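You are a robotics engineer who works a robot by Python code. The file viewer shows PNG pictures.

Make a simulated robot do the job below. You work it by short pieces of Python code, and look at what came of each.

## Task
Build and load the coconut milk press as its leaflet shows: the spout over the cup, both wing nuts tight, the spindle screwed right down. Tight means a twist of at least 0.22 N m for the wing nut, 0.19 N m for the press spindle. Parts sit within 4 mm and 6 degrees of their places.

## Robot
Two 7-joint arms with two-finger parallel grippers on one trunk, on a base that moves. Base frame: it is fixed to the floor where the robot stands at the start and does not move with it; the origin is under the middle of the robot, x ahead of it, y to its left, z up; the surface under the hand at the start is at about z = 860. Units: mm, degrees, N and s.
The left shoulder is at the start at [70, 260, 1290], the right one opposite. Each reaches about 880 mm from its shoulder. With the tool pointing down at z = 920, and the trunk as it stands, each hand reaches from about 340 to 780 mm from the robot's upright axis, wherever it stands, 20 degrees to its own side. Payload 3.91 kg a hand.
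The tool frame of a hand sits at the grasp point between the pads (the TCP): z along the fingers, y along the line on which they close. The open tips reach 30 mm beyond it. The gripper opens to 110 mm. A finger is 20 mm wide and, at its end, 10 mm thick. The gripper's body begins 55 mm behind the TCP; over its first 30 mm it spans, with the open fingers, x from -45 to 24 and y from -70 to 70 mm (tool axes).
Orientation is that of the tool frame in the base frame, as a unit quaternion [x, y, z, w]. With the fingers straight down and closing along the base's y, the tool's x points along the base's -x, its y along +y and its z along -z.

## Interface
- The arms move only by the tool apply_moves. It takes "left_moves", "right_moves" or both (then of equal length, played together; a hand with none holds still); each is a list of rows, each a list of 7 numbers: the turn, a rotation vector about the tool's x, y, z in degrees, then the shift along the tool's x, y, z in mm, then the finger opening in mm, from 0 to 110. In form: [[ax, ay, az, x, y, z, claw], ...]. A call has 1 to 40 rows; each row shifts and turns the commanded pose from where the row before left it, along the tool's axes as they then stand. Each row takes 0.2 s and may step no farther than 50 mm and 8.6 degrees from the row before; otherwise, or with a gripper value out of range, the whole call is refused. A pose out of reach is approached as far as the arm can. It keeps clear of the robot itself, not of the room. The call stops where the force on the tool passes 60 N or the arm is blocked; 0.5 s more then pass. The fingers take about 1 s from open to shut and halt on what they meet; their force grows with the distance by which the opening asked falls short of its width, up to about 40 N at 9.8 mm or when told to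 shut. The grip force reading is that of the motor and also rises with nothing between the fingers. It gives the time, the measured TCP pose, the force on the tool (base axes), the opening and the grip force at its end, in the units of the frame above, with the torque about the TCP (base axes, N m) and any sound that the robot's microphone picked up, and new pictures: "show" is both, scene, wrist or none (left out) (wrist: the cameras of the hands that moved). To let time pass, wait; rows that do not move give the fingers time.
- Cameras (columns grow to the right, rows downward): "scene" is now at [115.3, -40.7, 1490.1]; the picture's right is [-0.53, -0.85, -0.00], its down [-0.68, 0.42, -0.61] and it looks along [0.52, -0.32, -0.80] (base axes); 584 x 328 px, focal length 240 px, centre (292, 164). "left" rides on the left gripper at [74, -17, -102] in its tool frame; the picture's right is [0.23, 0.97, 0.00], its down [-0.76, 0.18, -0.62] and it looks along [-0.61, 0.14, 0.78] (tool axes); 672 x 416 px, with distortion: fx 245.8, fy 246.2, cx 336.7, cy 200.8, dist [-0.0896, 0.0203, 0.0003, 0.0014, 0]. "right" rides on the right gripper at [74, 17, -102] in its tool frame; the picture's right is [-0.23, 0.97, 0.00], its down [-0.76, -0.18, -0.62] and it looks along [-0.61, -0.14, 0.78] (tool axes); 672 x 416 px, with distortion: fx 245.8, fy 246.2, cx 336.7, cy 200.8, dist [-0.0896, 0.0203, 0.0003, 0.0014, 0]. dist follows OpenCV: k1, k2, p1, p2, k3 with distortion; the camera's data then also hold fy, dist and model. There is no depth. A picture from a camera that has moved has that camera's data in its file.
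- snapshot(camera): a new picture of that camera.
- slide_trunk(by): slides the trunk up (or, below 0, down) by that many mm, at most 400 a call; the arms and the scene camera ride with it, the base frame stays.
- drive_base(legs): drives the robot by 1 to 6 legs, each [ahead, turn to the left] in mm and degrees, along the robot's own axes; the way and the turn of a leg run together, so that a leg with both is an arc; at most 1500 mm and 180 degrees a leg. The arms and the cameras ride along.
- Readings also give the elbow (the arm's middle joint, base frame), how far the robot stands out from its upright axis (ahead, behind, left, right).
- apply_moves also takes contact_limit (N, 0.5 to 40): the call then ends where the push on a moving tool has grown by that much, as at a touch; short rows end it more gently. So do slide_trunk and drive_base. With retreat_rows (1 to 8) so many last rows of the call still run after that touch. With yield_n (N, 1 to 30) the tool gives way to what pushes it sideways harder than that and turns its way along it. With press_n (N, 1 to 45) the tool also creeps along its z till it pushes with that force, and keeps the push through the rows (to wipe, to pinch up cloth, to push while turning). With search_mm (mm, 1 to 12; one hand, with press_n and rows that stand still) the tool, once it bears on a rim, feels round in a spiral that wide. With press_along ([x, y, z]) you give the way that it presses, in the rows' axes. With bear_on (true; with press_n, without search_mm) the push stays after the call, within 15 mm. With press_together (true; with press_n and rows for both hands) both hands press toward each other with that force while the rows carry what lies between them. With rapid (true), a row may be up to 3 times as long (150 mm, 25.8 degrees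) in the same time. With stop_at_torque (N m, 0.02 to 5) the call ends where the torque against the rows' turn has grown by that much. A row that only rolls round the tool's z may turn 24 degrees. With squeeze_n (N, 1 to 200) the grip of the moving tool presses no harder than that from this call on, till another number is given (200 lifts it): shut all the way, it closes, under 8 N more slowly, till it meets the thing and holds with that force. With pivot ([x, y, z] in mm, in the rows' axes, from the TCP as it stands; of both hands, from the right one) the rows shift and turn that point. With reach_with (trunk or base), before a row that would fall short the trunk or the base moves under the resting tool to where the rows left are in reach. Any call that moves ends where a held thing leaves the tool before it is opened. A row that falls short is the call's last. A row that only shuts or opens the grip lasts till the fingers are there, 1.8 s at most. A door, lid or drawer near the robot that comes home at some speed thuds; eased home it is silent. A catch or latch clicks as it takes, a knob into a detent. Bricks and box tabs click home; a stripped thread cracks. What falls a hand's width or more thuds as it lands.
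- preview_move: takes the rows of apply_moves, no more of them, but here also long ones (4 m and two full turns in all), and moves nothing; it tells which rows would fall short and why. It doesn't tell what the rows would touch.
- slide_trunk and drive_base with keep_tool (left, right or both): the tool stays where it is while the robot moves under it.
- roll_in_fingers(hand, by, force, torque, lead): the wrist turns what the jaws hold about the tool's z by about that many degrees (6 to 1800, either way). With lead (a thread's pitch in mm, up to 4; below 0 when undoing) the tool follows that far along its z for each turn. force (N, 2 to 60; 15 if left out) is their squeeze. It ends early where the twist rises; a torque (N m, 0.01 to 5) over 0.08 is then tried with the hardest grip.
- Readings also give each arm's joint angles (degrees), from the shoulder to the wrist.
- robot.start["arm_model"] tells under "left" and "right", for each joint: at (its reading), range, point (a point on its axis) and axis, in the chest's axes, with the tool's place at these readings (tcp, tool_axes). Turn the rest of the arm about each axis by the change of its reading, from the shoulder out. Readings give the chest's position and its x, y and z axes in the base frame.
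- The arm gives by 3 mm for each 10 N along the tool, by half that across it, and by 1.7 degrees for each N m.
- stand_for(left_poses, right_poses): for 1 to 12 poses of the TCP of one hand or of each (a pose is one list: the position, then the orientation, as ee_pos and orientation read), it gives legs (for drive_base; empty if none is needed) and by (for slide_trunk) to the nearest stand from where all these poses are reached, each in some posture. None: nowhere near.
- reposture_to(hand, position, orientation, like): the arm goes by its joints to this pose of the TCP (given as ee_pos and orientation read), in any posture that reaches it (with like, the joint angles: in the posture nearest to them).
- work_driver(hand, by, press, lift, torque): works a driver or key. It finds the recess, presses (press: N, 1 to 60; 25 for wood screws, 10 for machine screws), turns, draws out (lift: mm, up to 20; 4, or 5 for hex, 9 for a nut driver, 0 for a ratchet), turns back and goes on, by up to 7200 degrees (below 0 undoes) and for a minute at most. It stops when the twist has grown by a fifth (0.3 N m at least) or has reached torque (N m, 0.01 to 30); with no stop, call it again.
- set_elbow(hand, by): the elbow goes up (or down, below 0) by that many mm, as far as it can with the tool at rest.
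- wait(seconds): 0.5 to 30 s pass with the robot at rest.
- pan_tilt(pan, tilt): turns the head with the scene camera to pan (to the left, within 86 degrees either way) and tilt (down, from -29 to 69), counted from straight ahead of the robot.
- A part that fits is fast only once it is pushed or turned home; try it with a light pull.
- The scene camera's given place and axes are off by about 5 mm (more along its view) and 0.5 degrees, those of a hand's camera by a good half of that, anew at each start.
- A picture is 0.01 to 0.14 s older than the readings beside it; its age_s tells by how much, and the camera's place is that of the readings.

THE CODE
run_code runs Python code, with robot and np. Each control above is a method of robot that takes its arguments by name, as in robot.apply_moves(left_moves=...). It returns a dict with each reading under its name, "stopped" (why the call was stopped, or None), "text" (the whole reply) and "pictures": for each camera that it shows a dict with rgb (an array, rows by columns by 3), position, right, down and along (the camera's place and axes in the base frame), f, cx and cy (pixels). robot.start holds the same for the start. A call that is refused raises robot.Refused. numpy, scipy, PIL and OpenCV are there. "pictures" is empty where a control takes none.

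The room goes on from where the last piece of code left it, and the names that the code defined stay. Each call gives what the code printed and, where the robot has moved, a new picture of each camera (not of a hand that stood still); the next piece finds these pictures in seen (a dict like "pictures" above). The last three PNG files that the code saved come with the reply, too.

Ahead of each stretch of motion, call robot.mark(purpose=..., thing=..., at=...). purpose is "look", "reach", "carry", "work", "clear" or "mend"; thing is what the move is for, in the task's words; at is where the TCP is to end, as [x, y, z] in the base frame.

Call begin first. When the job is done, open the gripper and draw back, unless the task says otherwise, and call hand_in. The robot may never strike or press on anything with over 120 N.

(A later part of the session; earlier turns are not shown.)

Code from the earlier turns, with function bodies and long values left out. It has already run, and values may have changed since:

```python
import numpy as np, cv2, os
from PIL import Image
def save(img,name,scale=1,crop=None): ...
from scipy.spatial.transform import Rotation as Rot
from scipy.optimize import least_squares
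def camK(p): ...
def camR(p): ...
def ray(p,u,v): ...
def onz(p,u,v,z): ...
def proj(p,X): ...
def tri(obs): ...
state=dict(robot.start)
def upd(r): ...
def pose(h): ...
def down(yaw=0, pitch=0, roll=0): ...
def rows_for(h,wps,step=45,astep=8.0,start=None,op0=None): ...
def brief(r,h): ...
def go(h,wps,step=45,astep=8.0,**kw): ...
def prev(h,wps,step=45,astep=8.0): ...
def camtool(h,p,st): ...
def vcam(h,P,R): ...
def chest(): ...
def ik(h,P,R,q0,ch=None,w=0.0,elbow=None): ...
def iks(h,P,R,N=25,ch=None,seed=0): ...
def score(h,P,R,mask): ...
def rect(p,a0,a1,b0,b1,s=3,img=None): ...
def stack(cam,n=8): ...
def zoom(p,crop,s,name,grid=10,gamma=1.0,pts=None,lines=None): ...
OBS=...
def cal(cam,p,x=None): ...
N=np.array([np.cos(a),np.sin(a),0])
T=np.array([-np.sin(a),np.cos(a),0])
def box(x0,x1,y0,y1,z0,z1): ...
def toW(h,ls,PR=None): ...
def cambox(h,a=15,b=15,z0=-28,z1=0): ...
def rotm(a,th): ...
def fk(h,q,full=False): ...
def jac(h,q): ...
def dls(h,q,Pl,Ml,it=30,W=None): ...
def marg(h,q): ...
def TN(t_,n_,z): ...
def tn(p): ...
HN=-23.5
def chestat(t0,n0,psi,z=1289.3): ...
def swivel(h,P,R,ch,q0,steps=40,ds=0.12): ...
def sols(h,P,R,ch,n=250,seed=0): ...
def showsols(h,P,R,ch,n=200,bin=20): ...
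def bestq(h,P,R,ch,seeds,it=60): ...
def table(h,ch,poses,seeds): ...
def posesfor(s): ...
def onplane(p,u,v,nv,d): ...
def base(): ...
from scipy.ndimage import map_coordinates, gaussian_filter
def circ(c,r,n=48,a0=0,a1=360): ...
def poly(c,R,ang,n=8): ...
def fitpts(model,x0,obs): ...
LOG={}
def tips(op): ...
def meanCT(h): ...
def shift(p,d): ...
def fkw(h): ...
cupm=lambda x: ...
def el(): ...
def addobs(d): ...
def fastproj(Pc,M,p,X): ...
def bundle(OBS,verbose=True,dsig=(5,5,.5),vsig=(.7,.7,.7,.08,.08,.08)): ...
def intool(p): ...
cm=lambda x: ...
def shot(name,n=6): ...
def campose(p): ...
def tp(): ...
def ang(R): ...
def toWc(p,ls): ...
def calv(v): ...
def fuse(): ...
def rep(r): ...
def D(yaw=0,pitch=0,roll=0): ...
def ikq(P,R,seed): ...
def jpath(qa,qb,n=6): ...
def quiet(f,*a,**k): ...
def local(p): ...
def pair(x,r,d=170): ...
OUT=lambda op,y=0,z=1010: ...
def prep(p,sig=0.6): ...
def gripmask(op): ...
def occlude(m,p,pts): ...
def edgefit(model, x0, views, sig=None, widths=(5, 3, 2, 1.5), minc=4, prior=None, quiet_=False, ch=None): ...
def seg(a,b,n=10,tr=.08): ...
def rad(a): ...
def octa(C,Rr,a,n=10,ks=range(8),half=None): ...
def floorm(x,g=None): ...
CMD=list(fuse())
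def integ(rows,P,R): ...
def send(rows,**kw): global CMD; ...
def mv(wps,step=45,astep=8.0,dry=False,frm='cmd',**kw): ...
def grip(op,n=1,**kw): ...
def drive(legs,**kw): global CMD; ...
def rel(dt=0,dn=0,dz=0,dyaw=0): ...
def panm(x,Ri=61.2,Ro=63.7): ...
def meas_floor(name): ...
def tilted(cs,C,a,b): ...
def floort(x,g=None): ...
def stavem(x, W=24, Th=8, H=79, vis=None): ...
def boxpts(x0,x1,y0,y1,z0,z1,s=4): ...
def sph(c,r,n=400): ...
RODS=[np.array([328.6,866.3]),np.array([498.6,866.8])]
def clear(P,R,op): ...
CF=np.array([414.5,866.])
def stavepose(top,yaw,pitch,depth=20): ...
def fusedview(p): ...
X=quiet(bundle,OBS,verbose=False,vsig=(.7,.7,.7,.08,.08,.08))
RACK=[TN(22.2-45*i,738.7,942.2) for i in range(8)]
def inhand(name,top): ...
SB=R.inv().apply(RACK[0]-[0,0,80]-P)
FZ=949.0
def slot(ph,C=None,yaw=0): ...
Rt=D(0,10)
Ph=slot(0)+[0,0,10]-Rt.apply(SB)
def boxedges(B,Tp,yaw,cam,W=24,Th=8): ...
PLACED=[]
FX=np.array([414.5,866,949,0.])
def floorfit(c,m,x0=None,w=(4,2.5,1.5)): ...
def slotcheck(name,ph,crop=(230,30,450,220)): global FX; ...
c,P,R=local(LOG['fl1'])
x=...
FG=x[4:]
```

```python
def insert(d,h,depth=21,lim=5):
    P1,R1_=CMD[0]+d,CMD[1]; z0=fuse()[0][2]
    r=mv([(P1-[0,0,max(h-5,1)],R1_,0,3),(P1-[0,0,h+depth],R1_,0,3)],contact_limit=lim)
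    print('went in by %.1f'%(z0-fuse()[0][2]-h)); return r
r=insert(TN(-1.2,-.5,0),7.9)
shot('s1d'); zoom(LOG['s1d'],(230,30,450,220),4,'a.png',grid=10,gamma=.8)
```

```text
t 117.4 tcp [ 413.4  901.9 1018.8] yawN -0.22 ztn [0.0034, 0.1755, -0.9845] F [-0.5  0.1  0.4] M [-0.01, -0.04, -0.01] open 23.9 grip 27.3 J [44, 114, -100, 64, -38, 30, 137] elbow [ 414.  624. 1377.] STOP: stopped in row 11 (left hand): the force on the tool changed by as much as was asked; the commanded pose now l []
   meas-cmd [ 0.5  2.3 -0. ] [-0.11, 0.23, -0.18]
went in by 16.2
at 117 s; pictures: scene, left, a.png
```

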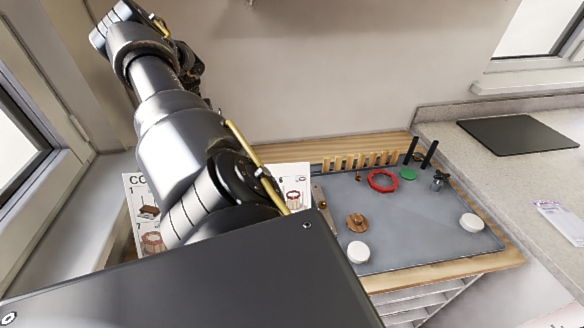

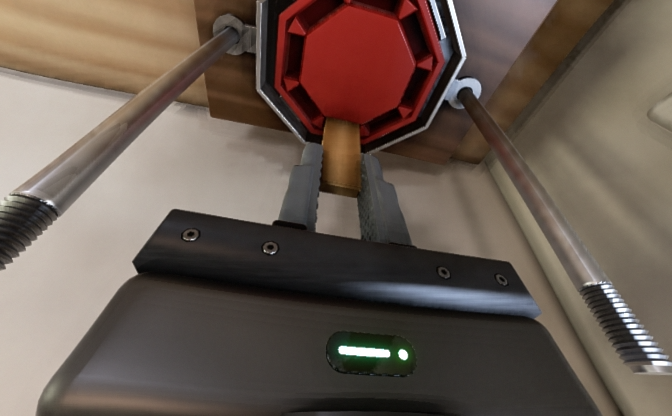

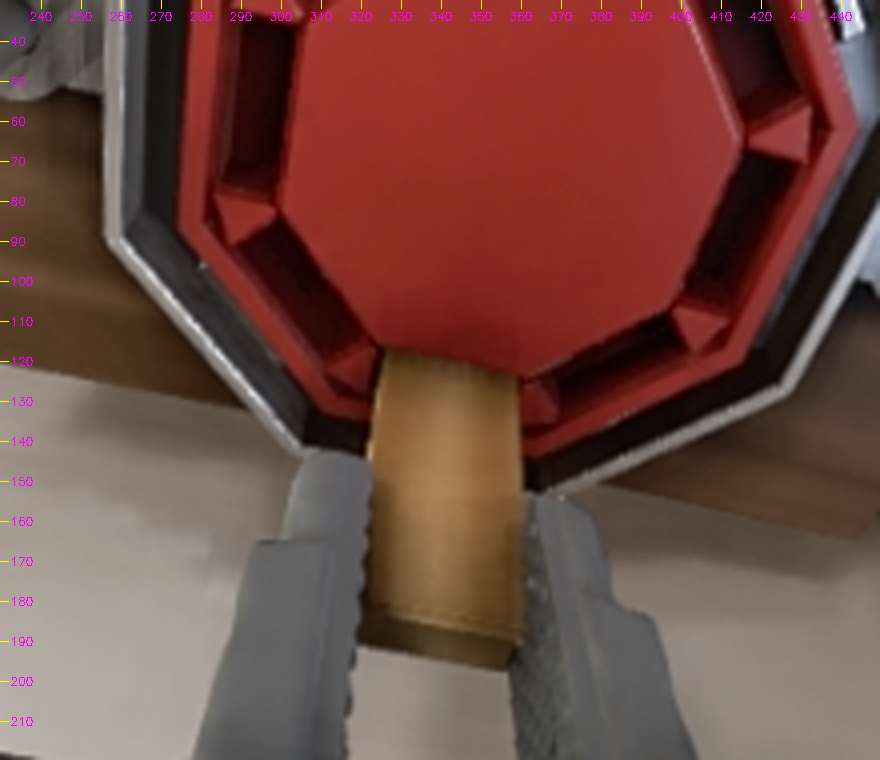

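```python
def slotcheck(name,ph,crop=(230,30,450,220)):
    global FX
    shot(name) if name not in LOG else None
    c,P,R=local(LOG[name]); m0=gripmask(LOG[name]['open'])
    B0=P+R.apply(SB); ax=R.apply(SAX); ex=R.apply([1,0,0])*[1,1,0]; ex/=np.linalg.norm(ex); ey=R.apply([0,1,0])
    es,hull=boxedges(B0,B0+ax*80,ph,c['position']); use=[i for i,(u,_) in enumerate(es) if u]
    BT=lambda x:(B0+ex*x[0]+ey*x[1]+[0,0,x[3]],B0+ax*80+ex*x[2]+ey*x[1]+[0,0,x[3]])
    mod=lambda x:[s for _,s in boxedges(*BT(x),ph,c['position'])[0]]
    xs=edgefit(mod,np.zeros(4),[(c,m0,use)],sig=[3,.3,1.5,.3],widths=(3,2,1.5))
    B,Tp=BT(xs); m=occlude(m0.copy(),c,boxedges(B,Tp,ph,c['position'],25,9)[1])
    FX,m=floorfit(c,m); Sl=slot(ph,TN(*FX[:3]),FX[3]); d=Sl-B; e,f=rad(ph)
    print('slot - stave: t,n,z',tn(d),'radial %.1f tang %.1f'%(d@e,d@f),'lean',tn(Tp-B)[:2],'yaw',round(FX[3],1),ang(R))
    zoom(c,crop,4,'a.png',grid=10,gamma=.8,lines=[mod(xs)[i] for i in use]+floorm(FX,FG)[8:24])
    return d*[1,1,0],-d[2]
def pathclear(wps,op):
    rows=rows_for('left',wps,12,4,start=CMD); best=(99,)
    for P,R in integ(rows,*CMD):
        if P@T>200 and P@N>740:
            k=clear(P,R,op)[0]
            if k[0]<best[0]: best=(*k,np.round(tn(P)).tolist())
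    print('clearance',best); return best[0]
def yawof(R):
    M=R.as_matrix(); y=np.degrees(np.arctan2(M[1,1],M[0,1]))-90-HN; return (y+250)%360-250
def lerp(a,b,s): return a+(b-a)*s
def fetch(i,yaw,pitch,op,name,rel_op):
    global SB,SAX
    robot.mark(purpose='clear',thing=name[0],at=(CMD[0]+[0,0,42]).tolist())
    grip(rel_op)
    P,R=CMD; y0=yawof(R); p0=np.degrees(np.arccos(-R.apply([0,0,1])[2])); Pg,Rg=stavepose(RACK[i],yaw,pitch)
    robot.mark(purpose='reach',thing=name[1],at=Pg.tolist())
    Y=lambda s:D(lerp(y0,yaw,s),lerp(p0,pitch,s)); tg=RACK[i]@T
    wps=[(TN(*tn(P)[:2],1060),R,rel_op,22),(TN(lerp(P@T,400,.7),785,1062),Y(.03),op),(TN(290,730,1030),Y(.35),op),(TN((290+tg)/2,730,1005),Y(.75),op),(Pg+[0,0,42],Rg,op),(Pg,Rg,op,15)]
    assert pathclear(wps,max(op,rel_op))>5
    r=mv(wps); assert r is not None and not r['stopped']
    grip(0); P,R=fuse(); SB=R.inv().apply(RACK[i]-[0,0,80]-P); print('bottom in tool',SB); SB[1]=0; SAX=R.inv().apply([0,0,1]); SAX[1]=0
def bring(ph,yaw,pitch,name,via):
    P,R=CMD; y0=yawof(R); Rt=D(yaw+FX[3],pitch); Ph=slot(ph,TN(*FX[:3]),FX[3])+[0,0,11]-Rt.apply(SB)
    robot.mark(purpose='carry',thing=name,at=(Ph-[0,0,27]).tolist())
    Y=lambda s:D(lerp(y0,yaw,s),pitch)
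    wps=[(P+[0,0,36],R,0,18),(TN(P@T+25,705,1005),Y(.05),0),(TN((P@T+320)/2,712,1035),Y(.4),0),(TN(300,725,1050),Y(.75),0)]+[(Ph+TN(*v[:3]),Rt,0,v[3]) for v in via]+[(Ph,Rt,0,16)]
    assert pathclear(wps,24)>5
    r=mv(wps); assert r is not None and not r['stopped']
PLACED.append(0)
fetch(1,-180,0,38,('stave 1','stave 2'),38)
assert 22<state['left_opening']<26
bring(90,-90,0,'stave 2',[(-25,-85,18,45),(0,-25,16,35)])
d,h=slotcheck('s2c',90)
```

```text
t 118.8 tcp [ 415.   900.3 1018.9] yawN -0.14 ztn [-0.0008, 0.1739, -0.9848] F [ 0.8 -0.6  0.5] M [-0.03, -0.02, 0.02] open 38.1 grip 0.1 J [44, 114, -100, 64, -38, 30, 137] elbow [ 411.  621. 1375.] STOP:  []
   meas-cmd [2.  0.8 0.1] [-0.01, -0.02, -0.14]
clearance (18, 'body/rodR', [413.0, 900.0, 1039.0])
t 125.6 tcp [-21.8 740.3 950.9] yawN 180.02 ztn [0.0035, 0.0005, -1.0] F [0.5 0.1 0. ] M [-0.04, 0.01, -0.01] open 38.1 grip 0.1 J [-58, 118, 12, 81, -43, 21, 7] elbow [ 151.  643. 1362.] STOP:  []
   meas-cmd [ 1.   1.6 -1.3] [-0.03, 0.2, 0.02]
t 126.3 tcp [-21.3 739.7 950.3] yawN 180.00 ztn [0.0036, -0.0005, -1.0] F [-0.5 -0.1  0.4] M [0.02, 0.01, -0.02] open 23.9 grip 22.1 J [-58, 118, 12, 81, -44, 21, 7] elbow [ 149.  643. 1361.] STOP:  []
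   meas-cmd [ 1.5  1.  -1.9] [0.03, 0.21, 0.0]
bottom in tool [-1.   1.9 88.1]
clearance (15, 'body/rodL', [455.0, 867.0, 1047.0])
t 130.9 tcp [ 457.   867.2 1045.7] yawN -90.14 ztn [0.0018, 0.0005, -1.0] F [ 0.4 -1.1 -0.4] M [-0.02, -0.01, 0.0] open 23.9 grip 27.5 J [36, 116, -103, 61, -37, 46, 45] elbow [ 408.  621. 1397.] STOP:  []
   meas-cmd [ 2.   0.1 -1.6] [-0.03, 0.11, -0.03]
edgefit [0.16, -0.89, -0.16, -0.08] sd [0.18, 0.13, 0.26, 0.31] n 30 med 0.09 in 0.90
edgefit [416.73, 866.03, 950.28, 0.89] sd [0.31, 0.14, 0.52, 0.23] n 56 med 0.23 in 1.00
slot - stave: t,n,z [ 0.6 -0.9 -7.2] radial 0.6 tang 0.9 lean [-0.5 -0. ] yaw 0.9 yawN -90.14 ztn [0.0018, 0.0005, -1.0]
at 131 s; pictures: scene, left, a.png
```

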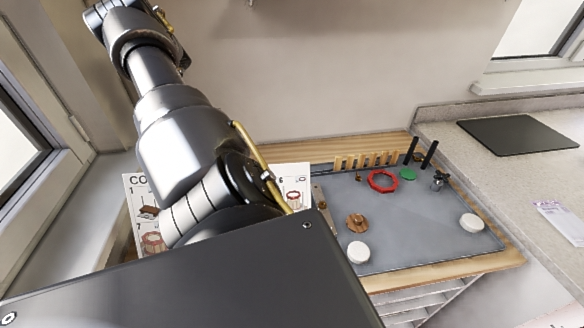

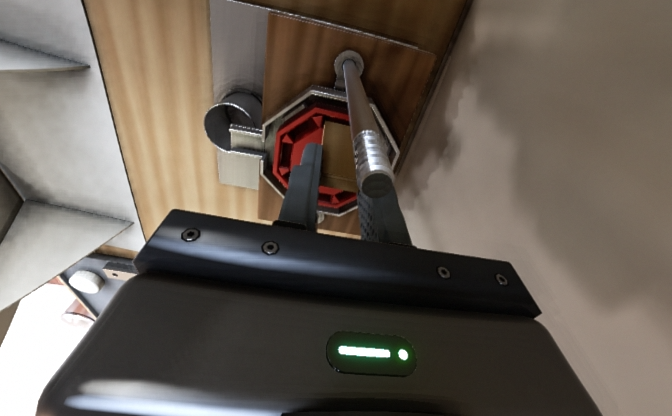

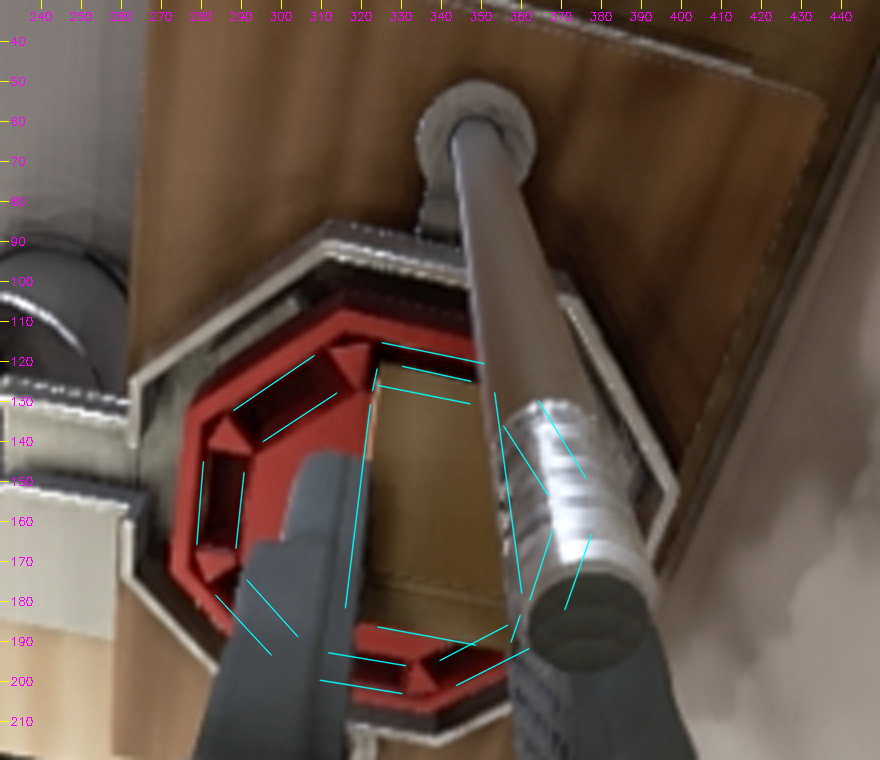

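```python
r=insert(TN(0,-.8,0),8.3)
shot('s2d'); zoom(LOG['s2d'],(230,30,450,220),4,'a.png',grid=10,gamma=.8)
```

```text
t 133.9 tcp [ 455.2  866.8 1019.7] yawN -90.15 ztn [0.0013, 0.0009, -1.0] F [-0.6 -0.2  0.7] M [-0.0, -0.01, 0.01] open 23.9 grip 27.4 J [40, 114, -107, 60, -35, 44, 46] elbow [ 405.  622. 1382.] STOP: stopped in row 11 (left hand): the force on the tool changed by as much as was asked; the commanded pose now l []
   meas-cmd [0.2 0.6 0. ] [-0.05, 0.07, -0.04]
went in by 17.7
at 134 s; pictures: scene, left, a.png
```

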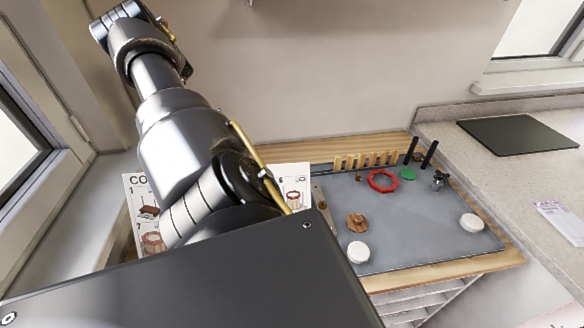

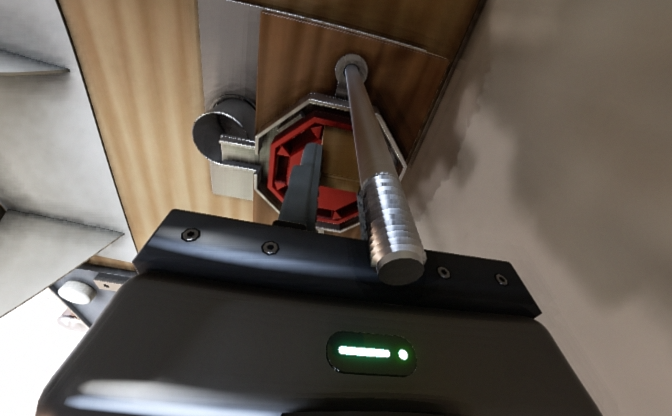

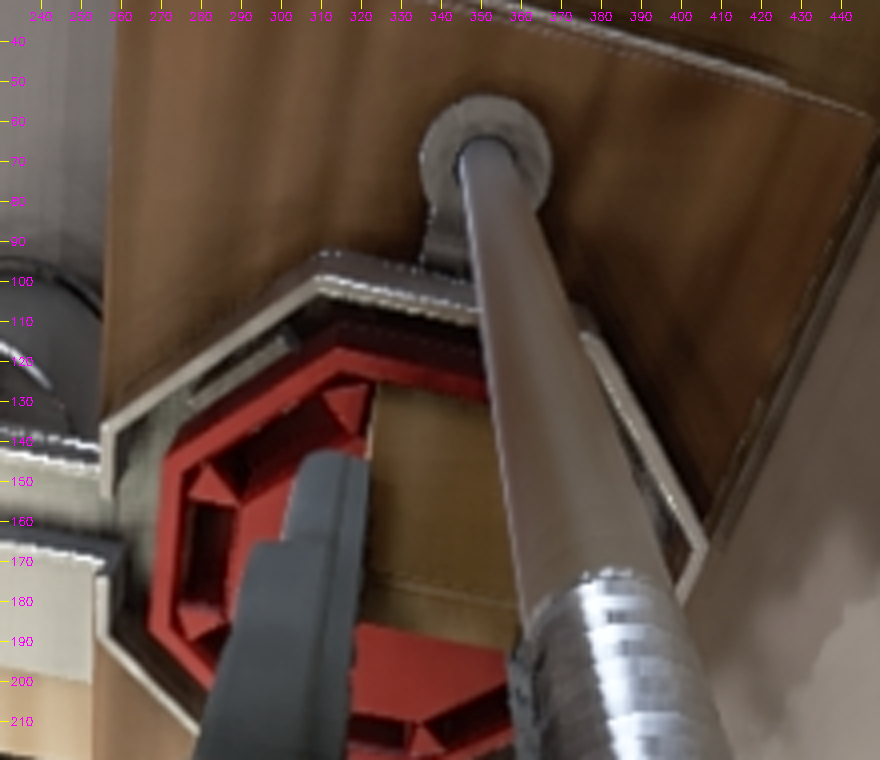

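```python
PLACED.append(90); FX=np.array([414.8,866.6,948.7,0.2])
fetch(2,-180,10,38,('stave 2','stave 3'),38)
assert 22<state['left_opening']<26
bring(270,-90,10,'stave 3',[(0,-85,20,45),(0,-25,18,35)])
d,h=slotcheck('s3c',270)
```

```text
t 134.4 tcp [ 455.1  866.9 1019.4] yawN -90.16 ztn [0.0015, 0.001, -1.0] F [-0.2 -0.4  0.7] M [-0.02, 0.01, 0.02] open 37.9 grip 0.0 J [40, 114, -107, 60, -35, 44, 46] elbow [ 405.  622. 1382.] STOP:  []
   meas-cmd [ 0.1  0.7 -0.3] [-0.06, 0.09, -0.05]
clearance (15, 'body/rodL', [455.0, 866.0, 1040.0])
t 139.7 tcp [-65.3 742.8 951.3] yawN 180.01 ztn [0.0005, -0.1735, -0.9848] F [1.1 0.4 0.7] M [0.04, -0.04, 0.02] open 37.9 grip 0.1 J [-67, 128, 2, 67, -20, 45, 19] elbow [  85.  616. 1358.] STOP:  []
   meas-cmd [ 2.5  0.6 -0.6] [-0.01, 0.03, 0.0]
t 141.1 tcp [-66.8 742.6 951.4] yawN 179.99 ztn [0.0004, -0.1748, -0.9846] F [ 0.3 -1.  -0.5] M [-0.01, 0.02, 0.0] open 23.9 grip 27.9 J [-67, 128, 2, 67, -20, 45, 19] elbow [  85.  616. 1358.] STOP:  []
   meas-cmd [ 1.   0.5 -0.5] [0.07, 0.02, -0.01]
bottom in tool [11.7  1.1 88.5]
clearance (17, 'lump/rodR', [378.0, 867.0, 1049.0])
t 145.5 tcp [ 378.5  866.1 1048. ] yawN -89.95 ztn [-0.1702, 0.0039, -0.9854] F [0.4 0.4 0. ] M [0.0, 0.01, 0.04] open 23.9 grip 27.3 J [29, 118, -98, 69, -19, 48, 62] elbow [ 397.  619. 1417.] STOP:  []
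   meas-cmd [ 0.1 -0.6 -0.9] [-0.21, 0.2, -0.11]
edgefit [3.65, -0.78, 7.18, 7.54] sd [0.49, 0.16, 0.95, 0.97] n 40 med 0.14 in 1.00
edgefit [414.36, 865.61, 948.21, -0.26] sd [0.13, 0.06, 0.26, 0.14] n 107 med 0.25 in 0.93
slot - stave: t,n,z [ -4.5  -0.3 -18.1] radial 4.5 tang -0.3 lean [ 3.2 -0.3] yaw -0.3 yawN -89.95 ztn [-0.1702, 0.0039, -0.9854]
at 146 s; pictures: scene, left, a.png
```

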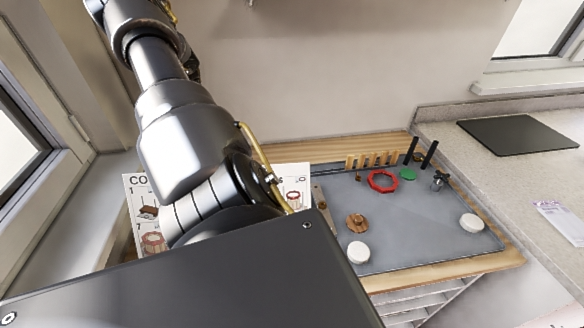

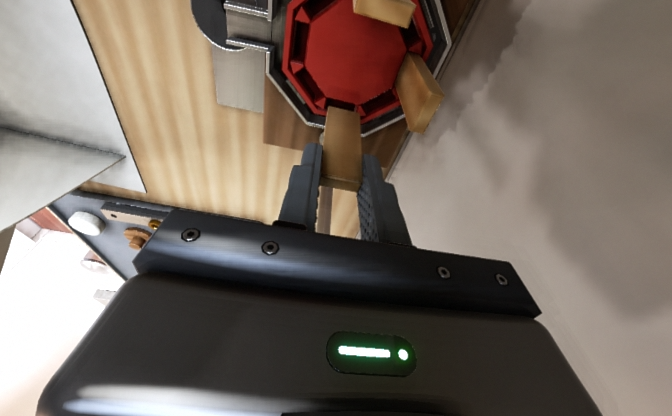

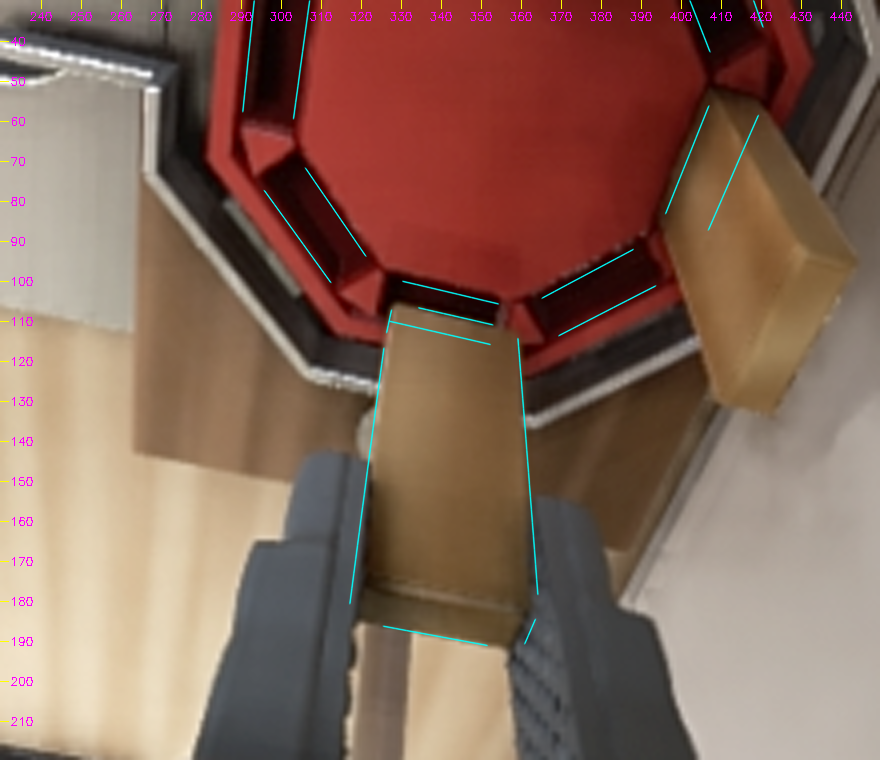

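```python
def edgefit(model,x0,views,sig=None,widths=(5,3,2,1.5),minc=4,prior=None,quiet_=False,ch=None):
    x=np.array(x0,float); xp=x.copy() if prior is None else np.array(prior,float); sig=np.full(len(x),1e3) if sig is None else np.array(sig,float)
    ims=[prep(v[0]) for v in views]
    if ch is not None: ims=[(im@np.array(ch,float))[...,None] for im in ims]
    for w in widths:
        cs=model(x); M=[]
        for (p,mask,idx),im in zip(views,ims):
            ids=list(range(len(cs))) if idx is None else idx
            uvs=[proj(p,cs[i]) for i in ids]; uv=np.vstack(uvs); tg=np.vstack([np.gradient(u,axis=0) for u in uvs]); tg/=np.linalg.norm(tg,axis=1)[:,None]+1e-9; nr=np.stack([-tg[:,1],tg[:,0]],1)
            s=np.arange(-w-.5,w+.51,.25); q=uv[:,None]+s[None,:,None]*nr[:,None]
            val=np.stack([map_coordinates(im[...,k],[q[...,1],q[...,0]],order=3,mode='nearest',prefilter=False) for k in range(im.shape[2])],-1)
            g=np.linalg.norm(val[:,4:]-val[:,:-4],axis=2); sc=s[2:-2]
            k=np.argmax(g*np.exp(-(sc/(1.5*w))**2),1); k=np.clip(k,1,len(sc)-2); a=np.arange(len(k)); g0,g1,g2=g[a,k-1],g[a,k],g[a,k+1]
            off=sc[k]+.25*np.clip((g0-g2)/(2*(g0-2*g1+g2)-1e-9),-1,1)
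            ok=(g1>minc)&(g1>=g0*.98)&(g1>=g2*.98)&(uv[:,0]>2)&(uv[:,0]<im.shape[1]-3)&(uv[:,1]>2)&(uv[:,1]<im.shape[0]-3)
            if mask is not None:
                me=cv2.erode(mask,np.ones((5,5),np.uint8)); ui=np.clip(np.round(uv).astype(int),0,[im.shape[1]-1,im.shape[0]-1]); ok&=me[ui[:,1],ui[:,0]]>0
            M.append((p,ids,ok,uv+off[:,None]*nr,nr))
        cc=1.0+w/4
        def raw(x):
            cs=model(x); return np.concatenate([(((proj(p,np.vstack([cs[i] for i in ids]))-e)*nr).sum(1))[ok] for p,ids,ok,e,nr in M])
        def f(x):
            r=raw(x)/.5; return np.r_[.6*np.sign(r)*cc*np.sqrt(np.log1p((r/cc)**2)),(x-xp)/sig]
        s=least_squares(f,x); x=s.x
    rs=raw(x)
    try: sd=np.sqrt(np.diag(np.linalg.inv(s.jac.T@s.jac)))
    except Exception: sd=x*0
    if not quiet_: print('edgefit',np.round(x,2).tolist(),'sd',np.round(sd,2).tolist(),'n',len(rs),'med %.2f in %.2f'%(np.median(np.abs(rs)),(np.abs(rs)<.7).mean()))
    return x
def slotcheck(name,ph,crop=(230,30,450,220)):
    global FX
    shot(name) if name not in LOG else None
    c,P,R=local(LOG[name]); m0=gripmask(LOG[name]['open'])
    B0=P+R.apply(SB); ax=R.apply(SAX); ex=R.apply([1,0,0])*[1,1,0]; ex/=np.linalg.norm(ex); ey=R.apply([0,1,0])
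    es,hull=boxedges(B0,B0+ax*80,ph,c['position']); use=[i for i,(u,_) in enumerate(es) if u]
    BT=lambda x:(B0+ex*x[0]+ey*x[1],B0+ax*80+ex*x[2]+ey*x[1])
    mod=lambda x:[s for _,s in boxedges(*BT(x),ph,c['position'],24+x[3],8+x[3])[0]]
    xs=edgefit(mod,np.zeros(4),[(c,m0,use)],sig=[2,.7,1.5,.5],widths=(3,2,1.5))
    B,Tp=BT(xs); m=occlude(m0.copy(),c,boxedges(B,Tp,ph,c['position'],25,9)[1])
    FX,m=floorfit(c,m,x0=[FX[0],FX[1],948.5,FX[3]]); Sl=slot(ph,TN(*FX[:3]),FX[3]); d=Sl-B; e,f=rad(ph)
    print('slot - stave: t,n,z',tn(d),'radial %.1f tang %.1f'%(d@e,d@f),'lean',tn(Tp-B)[:2],'yaw',round(FX[3],1),ang(R))
    zoom(c,crop,4,'a.png',grid=10,gamma=.8,lines=[mod(xs)[i] for i in use]+floorm(FX,FG)[8:24])
    return d*[1,1,0],-d[2]
def floorfit(c,m,x0=None,w=(4,2.5,1.5)):
    for ph in PLACED:
        B=slot(ph,TN(*FX[:3]),FX[3]); m=occlude(m,c,boxedges(B,B+[0,0,65],ph,c['position'],26,11)[1])
    for rd in RODS: m=occlude(m,c,np.vstack([circ(TN(*rd,z),6,12) for z in(930,min(1100,c['position'][2]-45))]))
    return edgefit(lambda x:floorm(x,FG),FX if x0 is None else x0,[(c,m,None)],sig=[2,2,.6,1],widths=w,ch=[1,-.5,-.5],minc=2.5),m
d,h=slotcheck('s3c',270)
assert np.linalg.norm(d)<3
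r=insert(d,h); print('bottom z',(fuse()[0]+fuse()[1].apply(SB))[2])
```

```text
edgefit [-0.64, 0.2, 0.27, 1.04] sd [0.26, 0.15, 0.25, 0.23] n 41 med 0.12 in 1.00
edgefit [414.55, 865.58, 948.5, -0.24] sd [0.16, 0.09, 0.3, 0.19] n 112 med 0.26 in 0.93
slot - stave: t,n,z [ -0.   -1.3 -10.3] radial 0.0 tang -1.3 lean [ 0.5 -0.3] yaw -0.2 yawN -89.95 ztn [-0.1702, 0.0039, -0.9854]
t 147.7 tcp [ 378.5  866.  1030.2] yawN -89.96 ztn [-0.1795, 0.0061, -0.9837] F [-2.   0.1 -0.5] M [0.01, -0.09, 0.0] open 23.9 grip 27.6 J [32, 116, -101, 68, -18, 47, 62] elbow [ 398.  622. 1404.] STOP: stopped in row 9 (left hand): the force on the tool changed by as much as was asked; the commanded pose now li []
   meas-cmd [0.2 0.5 0. ] [-0.34, -0.34, -0.1]
went in by 7.5
bottom z 940.9874936750593
at 148 s; pictures: scene, left, a.png
```

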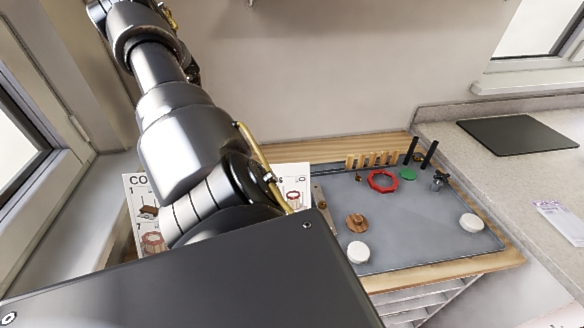

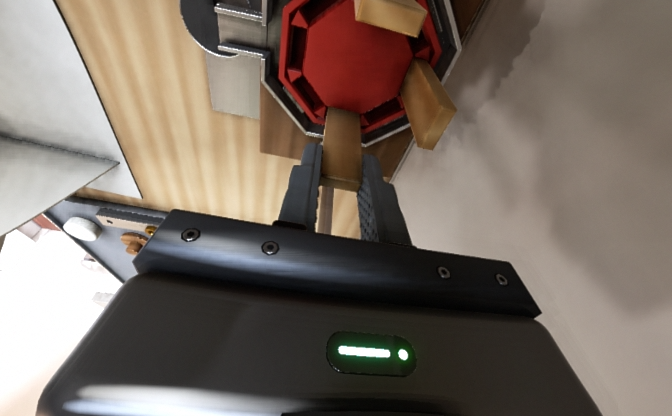

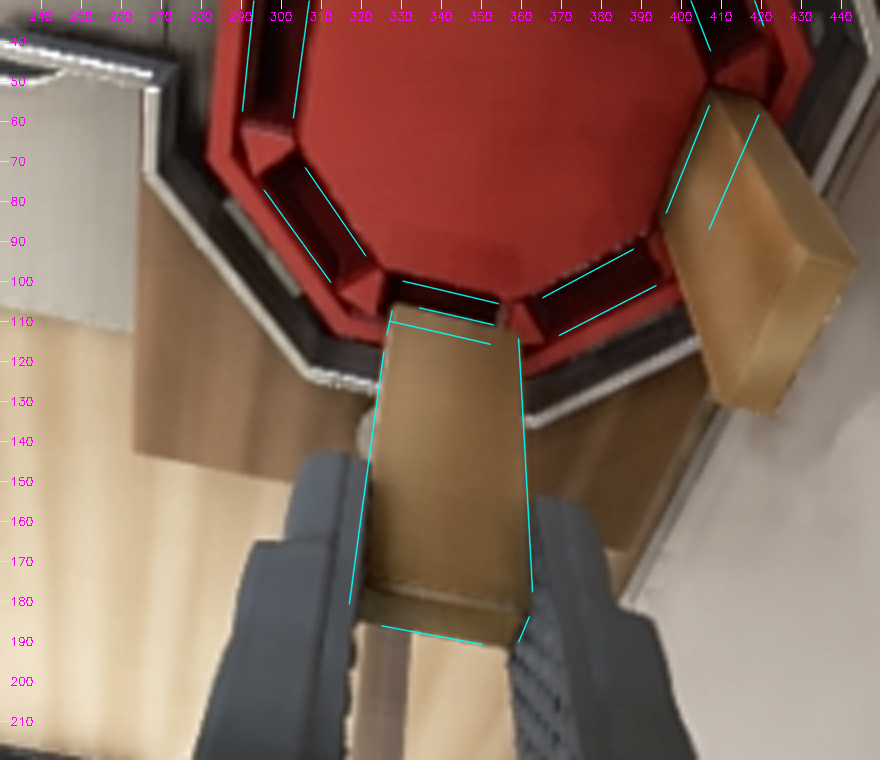

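```python
d,h=slotcheck('s3d',270)
a=zoom(LOG['s3c'],(290,70,400,200),6,None,grid=10,gamma=.8); b=zoom(LOG['s3d'],(290,70,400,200),6,None,grid=10,gamma=.8)
Image.fromarray(np.hstack([a,b])).save('b.png')
```

```text
edgefit [-1.32, 0.24, 0.27, 1.09] sd [0.27, 0.14, 0.25, 0.22] n 44 med 0.14 in 1.00
edgefit [415.12, 866.27, 947.9, 0.38] sd [0.15, 0.09, 0.26, 0.18] n 101 med 0.22 in 0.93
slot - stave: t,n,z [ 2.1 -0.2  6.9] radial -2.1 tang -0.2 lean [ 2.  -0.5] yaw 0.4 yawN -89.96 ztn [-0.1795, 0.0061, -0.9837]
at 148 s; pictures: a.png, b.png
```

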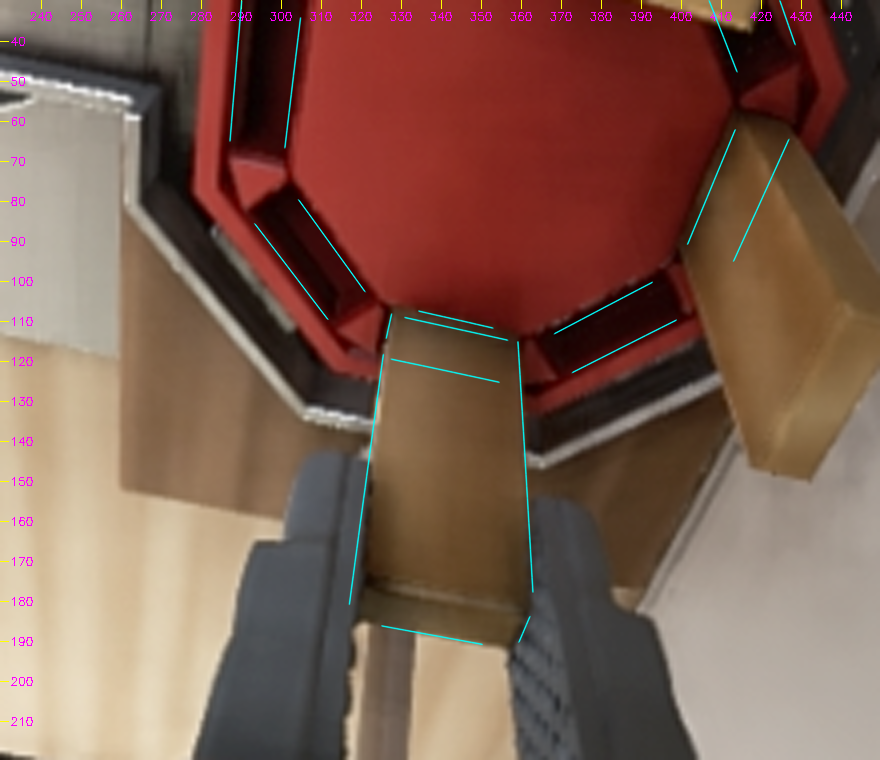

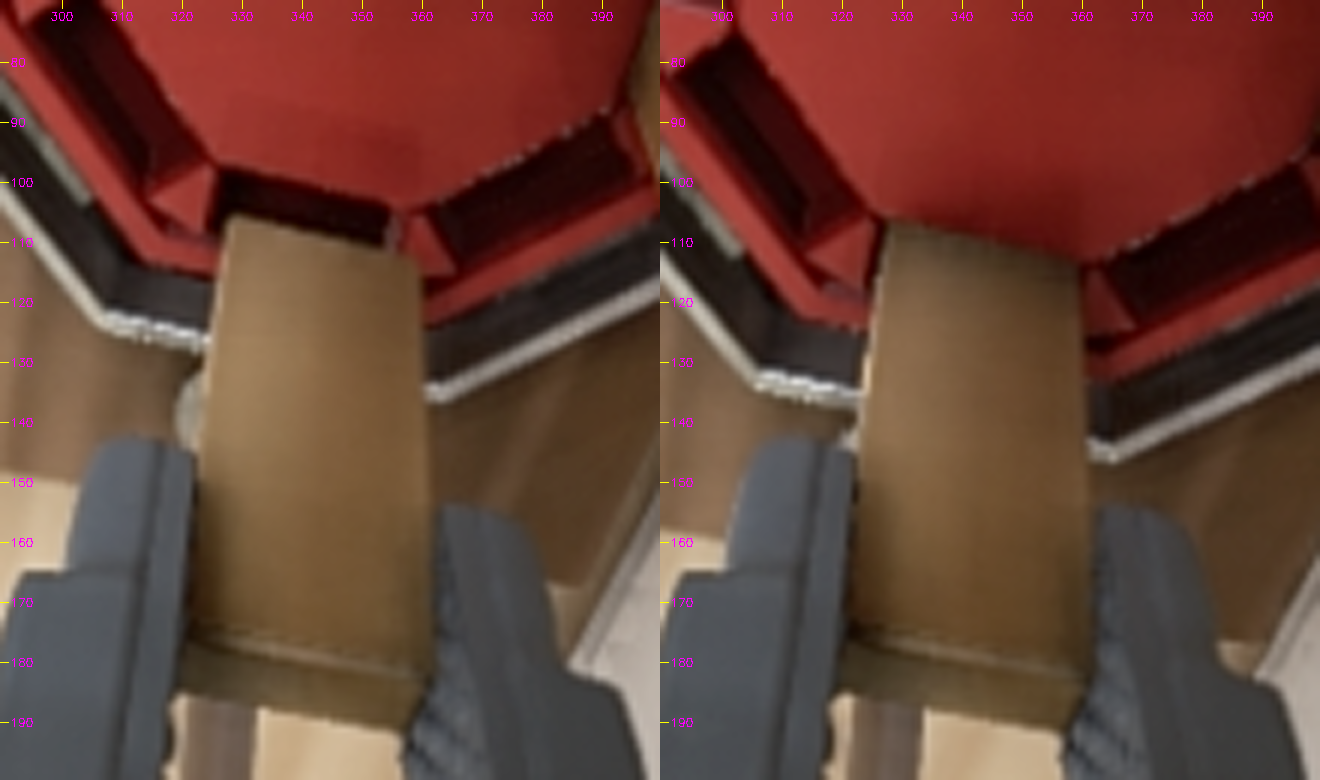

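```python
def botz(): P,R=fuse(); z=(P+R.apply(SB))[2]; print('bottom z %.1f'%z); return z
robot.mark(purpose='work',thing='stave 3',at=(CMD[0]-[0,0,9]).tolist())
P1,R1_=rel(-.6,0,0)
r=mv([(P1-[0,0,2],R1_,0,2),(P1-[0,0,14],R1_,0,2)],contact_limit=10); botz()
```

```text
t 149.8 tcp [ 378.7  866.4 1020.3] yawN -89.62 ztn [-0.1767, 0.0011, -0.9843] F [-2.2 -0.1  5.9] M [0.03, -0.19, -0.08] open 23.9 grip 27.5 J [33, 115, -102, 67, -18, 46, 63] elbow [ 397.  625. 1398.] STOP:  []
   meas-cmd [0.9 1.  4.1] [0.0, -0.18, 0.18]
bottom z 931.1
at 150 s; pictures: scene, left
```

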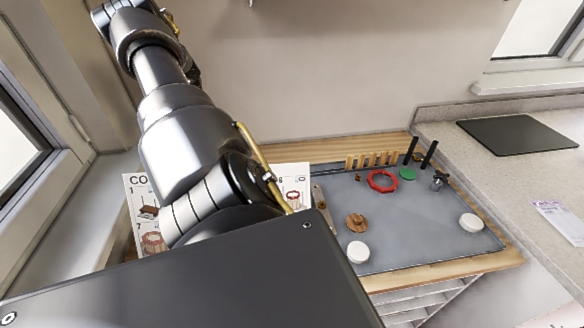

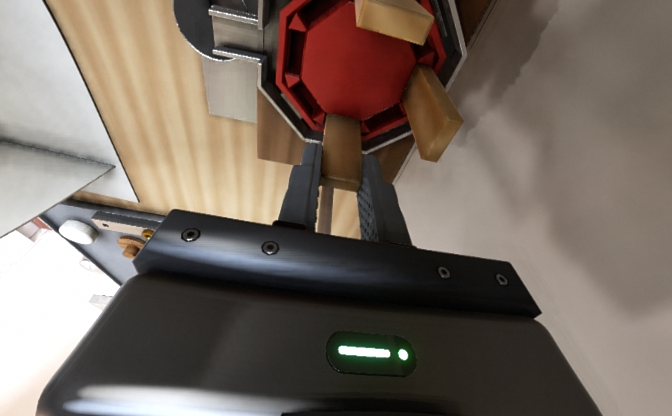

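```python
PLACED.append(270)
def roundtrip(i,yaw,pitch,y1,ph):
    P,R=CMD; y0=yawof(R); Pg,Rg=stavepose(RACK[i],yaw,pitch); tg=RACK[i]@T; Y=lambda s:D(lerp(y0,yaw,s),pitch); Y2=lambda s:D(lerp(yaw,y1,s),pitch)
    Ph=slot(ph)+[0,0,100]
    wps=[(TN(*tn(P)[:2],1060),R,30),(TN(lerp(P@T,400,.7),785,1062),Y(.03),30),(TN(290,730,1030),Y(.35),30),(TN((290+tg)/2,730,1005),Y(.75),30),(Pg+[0,0,42],Rg,30),(Pg,Rg,30),(Pg+[0,0,36],Rg,0),(TN(tg+25,705,1005),Y2(.05),0),(TN((tg+320)/2,712,1035),Y2(.4),0),(TN(300,725,1050),Y2(.75),0),(Ph+TN(-10,-80,62),Y2(1),0),(Ph+[0,0,62],Y2(1),0),(Ph-[0,0,28],Y2(1),0)]
    print(i,ph,end=': '); mv(wps,step=110,astep=40,dry=True)
roundtrip(3,-90,6,-45,45); roundtrip(3,-90,5,45,315); roundtrip(4,-90,5,45,315); roundtrip(4,-90,6,-45,45); roundtrip(5,-90,5,-45,225); roundtrip(5,-90,25,-90,180); roundtrip(6,-90,25,-90,180)
```

```text
3 45: 19 every row is in reach
3 315: 19 left hand would fall short: row 17 (row 17: joint 5, 7 at its end (1 is at the shoulder); short by 42.0 mm and 11.0 degrees; another posture of the arm reaches the last pose; with reach_with the robot looks for a place from which the rows are in reach)
4 315: 21 left hand would fall short: row 15, 16, 17, 18, 19, 20, 21 (row 15: joint 5 at its end (1 is at the shoulder); short by 51.0 mm and 11.0 degrees; another posture of the arm reaches the last pose; with reach_with the robot looks for a place from which the rows are in reach)
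4 45: 21 left hand would fall short: row 15, 16, 17, 18, 19, 20, 21 (row 15: joint 5 at its end (1 is at the shoulder); short by 54.0 mm and 4.0 degrees; another posture of the arm reaches the last pose; with reach_with the robot looks for a place from which the rows are in reach)
5 225: 22 left hand would fall short: row 16, 17, 18, 19, 20, 21, 22 (row 16: joint 3, 5 at its end (1 is at the shoulder); short by 28.0 mm and 2.0 degrees; another posture of the arm reaches the last pose; with reach_with the robot looks for a place from which the rows are in reach)
5 180: 23 every row is in reach
6 180: 23 every row is in reach
at 150 s; pictures: scene
```

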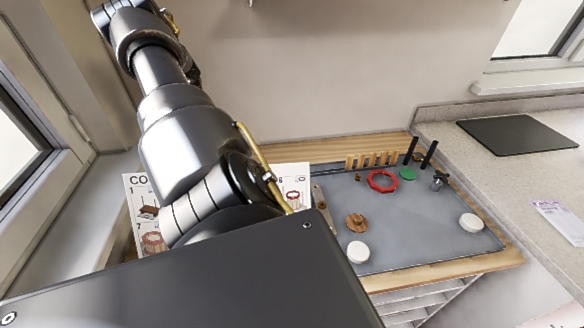

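```python
CMD[0]=CMD[0]+[0,0,3]*np.array(0)
fetch(3,-90,6,28,('stave 3','stave 4'),38)
assert 5<state['left_opening']<10
shot('s4b')
bring(45,-45,6,'stave 4',[(-15,-85,62,45),(0,0,64,40),(0,0,40,24)])
d,h=slotcheck('s4c',45)
```

```text
t 151.3 tcp [ 378.5  867.5 1020. ] yawN -89.57 ztn [-0.1772, 0.0003, -0.9842] F [-0.4  0.2 -0.4] M [0.04, 0.02, -0.03] open 37.7 grip 0.1 J [33, 115, -102, 67, -18, 46, 63] elbow [ 396.  626. 1396.] STOP:  []
   meas-cmd [0.8 2.  3.9] [0.06, -0.2, 0.22]
clearance (10, 'lump/rodR', [378.0, 865.0, 1038.0])
t 156.8 tcp [-110.2  740.   953.5] yawN -89.90 ztn [-0.1, -0.0016, -0.995] F [ 0.5 -0.4  0.5] M [-0.04, 0.01, 0.01] open 27.8 grip 0.1 J [86, 64, -101, 59, -71, 7, 77] elbow [ 122.  639. 1268.] STOP:  []
   meas-cmd [0.5 1.3 1.4] [0.1, 0.26, 0.09]
t 158.1 tcp [-110.6  741.3  952.8] yawN -89.88 ztn [-0.0989, -0.0033, -0.9951] F [0.7 0.3 0.5] M [-0.03, 0.03, -0.02] open 7.6 grip 32.0 J [86, 64, -101, 59, -71, 8, 77] elbow [ 122.  639. 1268.] STOP:  []
   meas-cmd [0.2 2.6 0.7] [0.2, 0.32, 0.1]
bottom in tool [ 6.7 -2.3 90.4]
clearance (21, 'body/wall', [446.0, 893.0, 1114.0])
25 left hand would fall short: row 8, 9, 10, 11, 12, 13, 14, 15, 16, 17, 18 (row 8: joint 5 at its end (1 is at the shoulder); short by 35.0 mm and 3.0 degrees; another posture of the arm reaches the last pose; with reach_with the robot looks for a place from which the rows are in reach)
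Traceback (most recent call last):
  File "code91", line 6, in <module>
    bring(45,-45,6,'stave 4',[(-15,-85,62,45),(0,0,64,40),(0,0,40,24)])
    ~~~~~^^^^^^^^^^^^^^^^^^^^^^^^^^^^^^^^^^^^^^^^^^^^^^^^^^^^^^^^^^^^^^
  File "code84", line 43, in bring
    r=mv(wps); assert r is not None and not r['stopped']
                      ^^^^^^^^^^^^^^^^^^^^^^^^^^^^^^^^^^
AssertionError
at 158 s; pictures: scene, left
```

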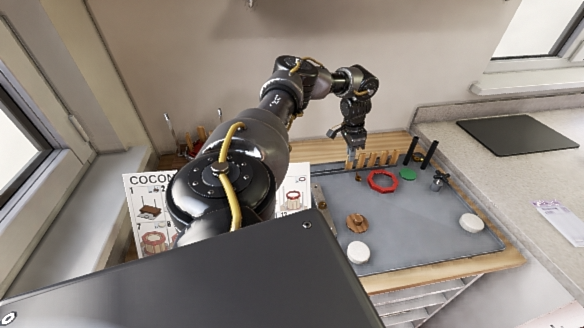

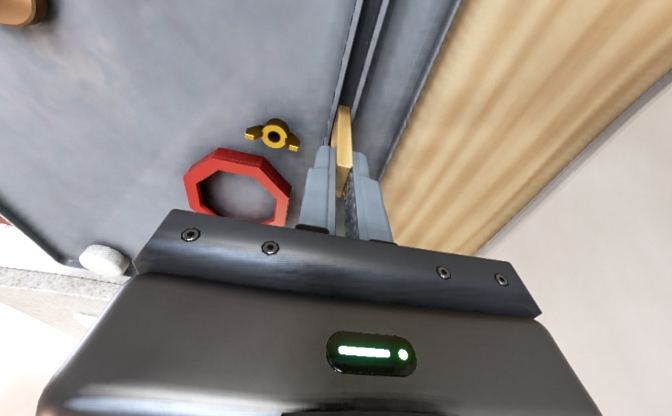

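```python
def feasible(wps,step=45,astep=8.0):
    r=robot.preview_move(left_moves=rows_for('left',wps,step,astep,start=CMD)); 
    return 'every row' in r['text'], r['text'][:130]
def bring(ph,yaw,pitch,name,via,ymid=.75):
    P,R=CMD; y0=yawof(R); Rt=D(yaw+FX[3],pitch); Ph=slot(ph,TN(*FX[:3]),FX[3])+[0,0,11]-Rt.apply(SB)
    robot.mark(purpose='carry',thing=name,at=(Ph-[0,0,27]).tolist())
    Y=lambda s:D(lerp(y0,yaw,s),pitch); t0=P@T; dn=(P@N-739)
    for z1,z2,z3 in((1005,1035,1050),(990,995,1030),(988,988,1005),(988,985,990)):
        wps=[(P+[0,0,34],R,0,17),(TN(t0+30,708+dn,z1),Y(.03),0),(TN(max(130,t0+60),712,z2),Y(ymid*.5),0),(TN(300,730,z3),Y(ymid),0)]+[(Ph+TN(*v[:3]),Rt if len(v)<5 else D(v[4],pitch),0,v[3]) for v in via]+[(Ph,Rt,0,16)]
        ok,tx=feasible(wps)
        if ok: break
        print(tx)
    assert ok and pathclear(wps,24)>5
    r=mv(wps); assert r is not None and not r['stopped']
bring(45,-45,6,'stave 4',[(-15,-85,62,45),(0,0,64,40),(0,0,40,24)])
d,h=slotcheck('s4c',45)
```

```text
clearance (21, 'body/wall', [446.0, 893.0, 1114.0])
t 164.4 tcp [ 446.2  893.2 1049.2] yawN -44.68 ztn [-0.0735, 0.0756, -0.9944] F [-0.7  0.1  0. ] M [0.01, -0.03, -0.02] open 8.0 grip 31.8 J [53, 113, -98, 47, -58, 41, 72] elbow [ 421.  624. 1356.] STOP:  []
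   meas-cmd [ 0.5  0.7 -0.3] [-0.07, -0.0, -0.06]
edgefit [-0.69, 0.28, 0.52, -0.02] sd [1.4, 0.25, 1.25, 0.35] n 20 med 0.12 in 1.00
edgefit [415.39, 866.54, 948.27, 0.3] sd [0.16, 0.1, 0.36, 0.25] n 91 med 0.16 in 0.93
slot - stave: t,n,z [  0.   -1.1 -10.3] radial -0.8 tang 0.8 lean [ 1.2 -1.3] yaw 0.3 yawN -44.68 ztn [-0.0735, 0.0756, -0.9944]
at 164 s; pictures: scene, left, a.png
```

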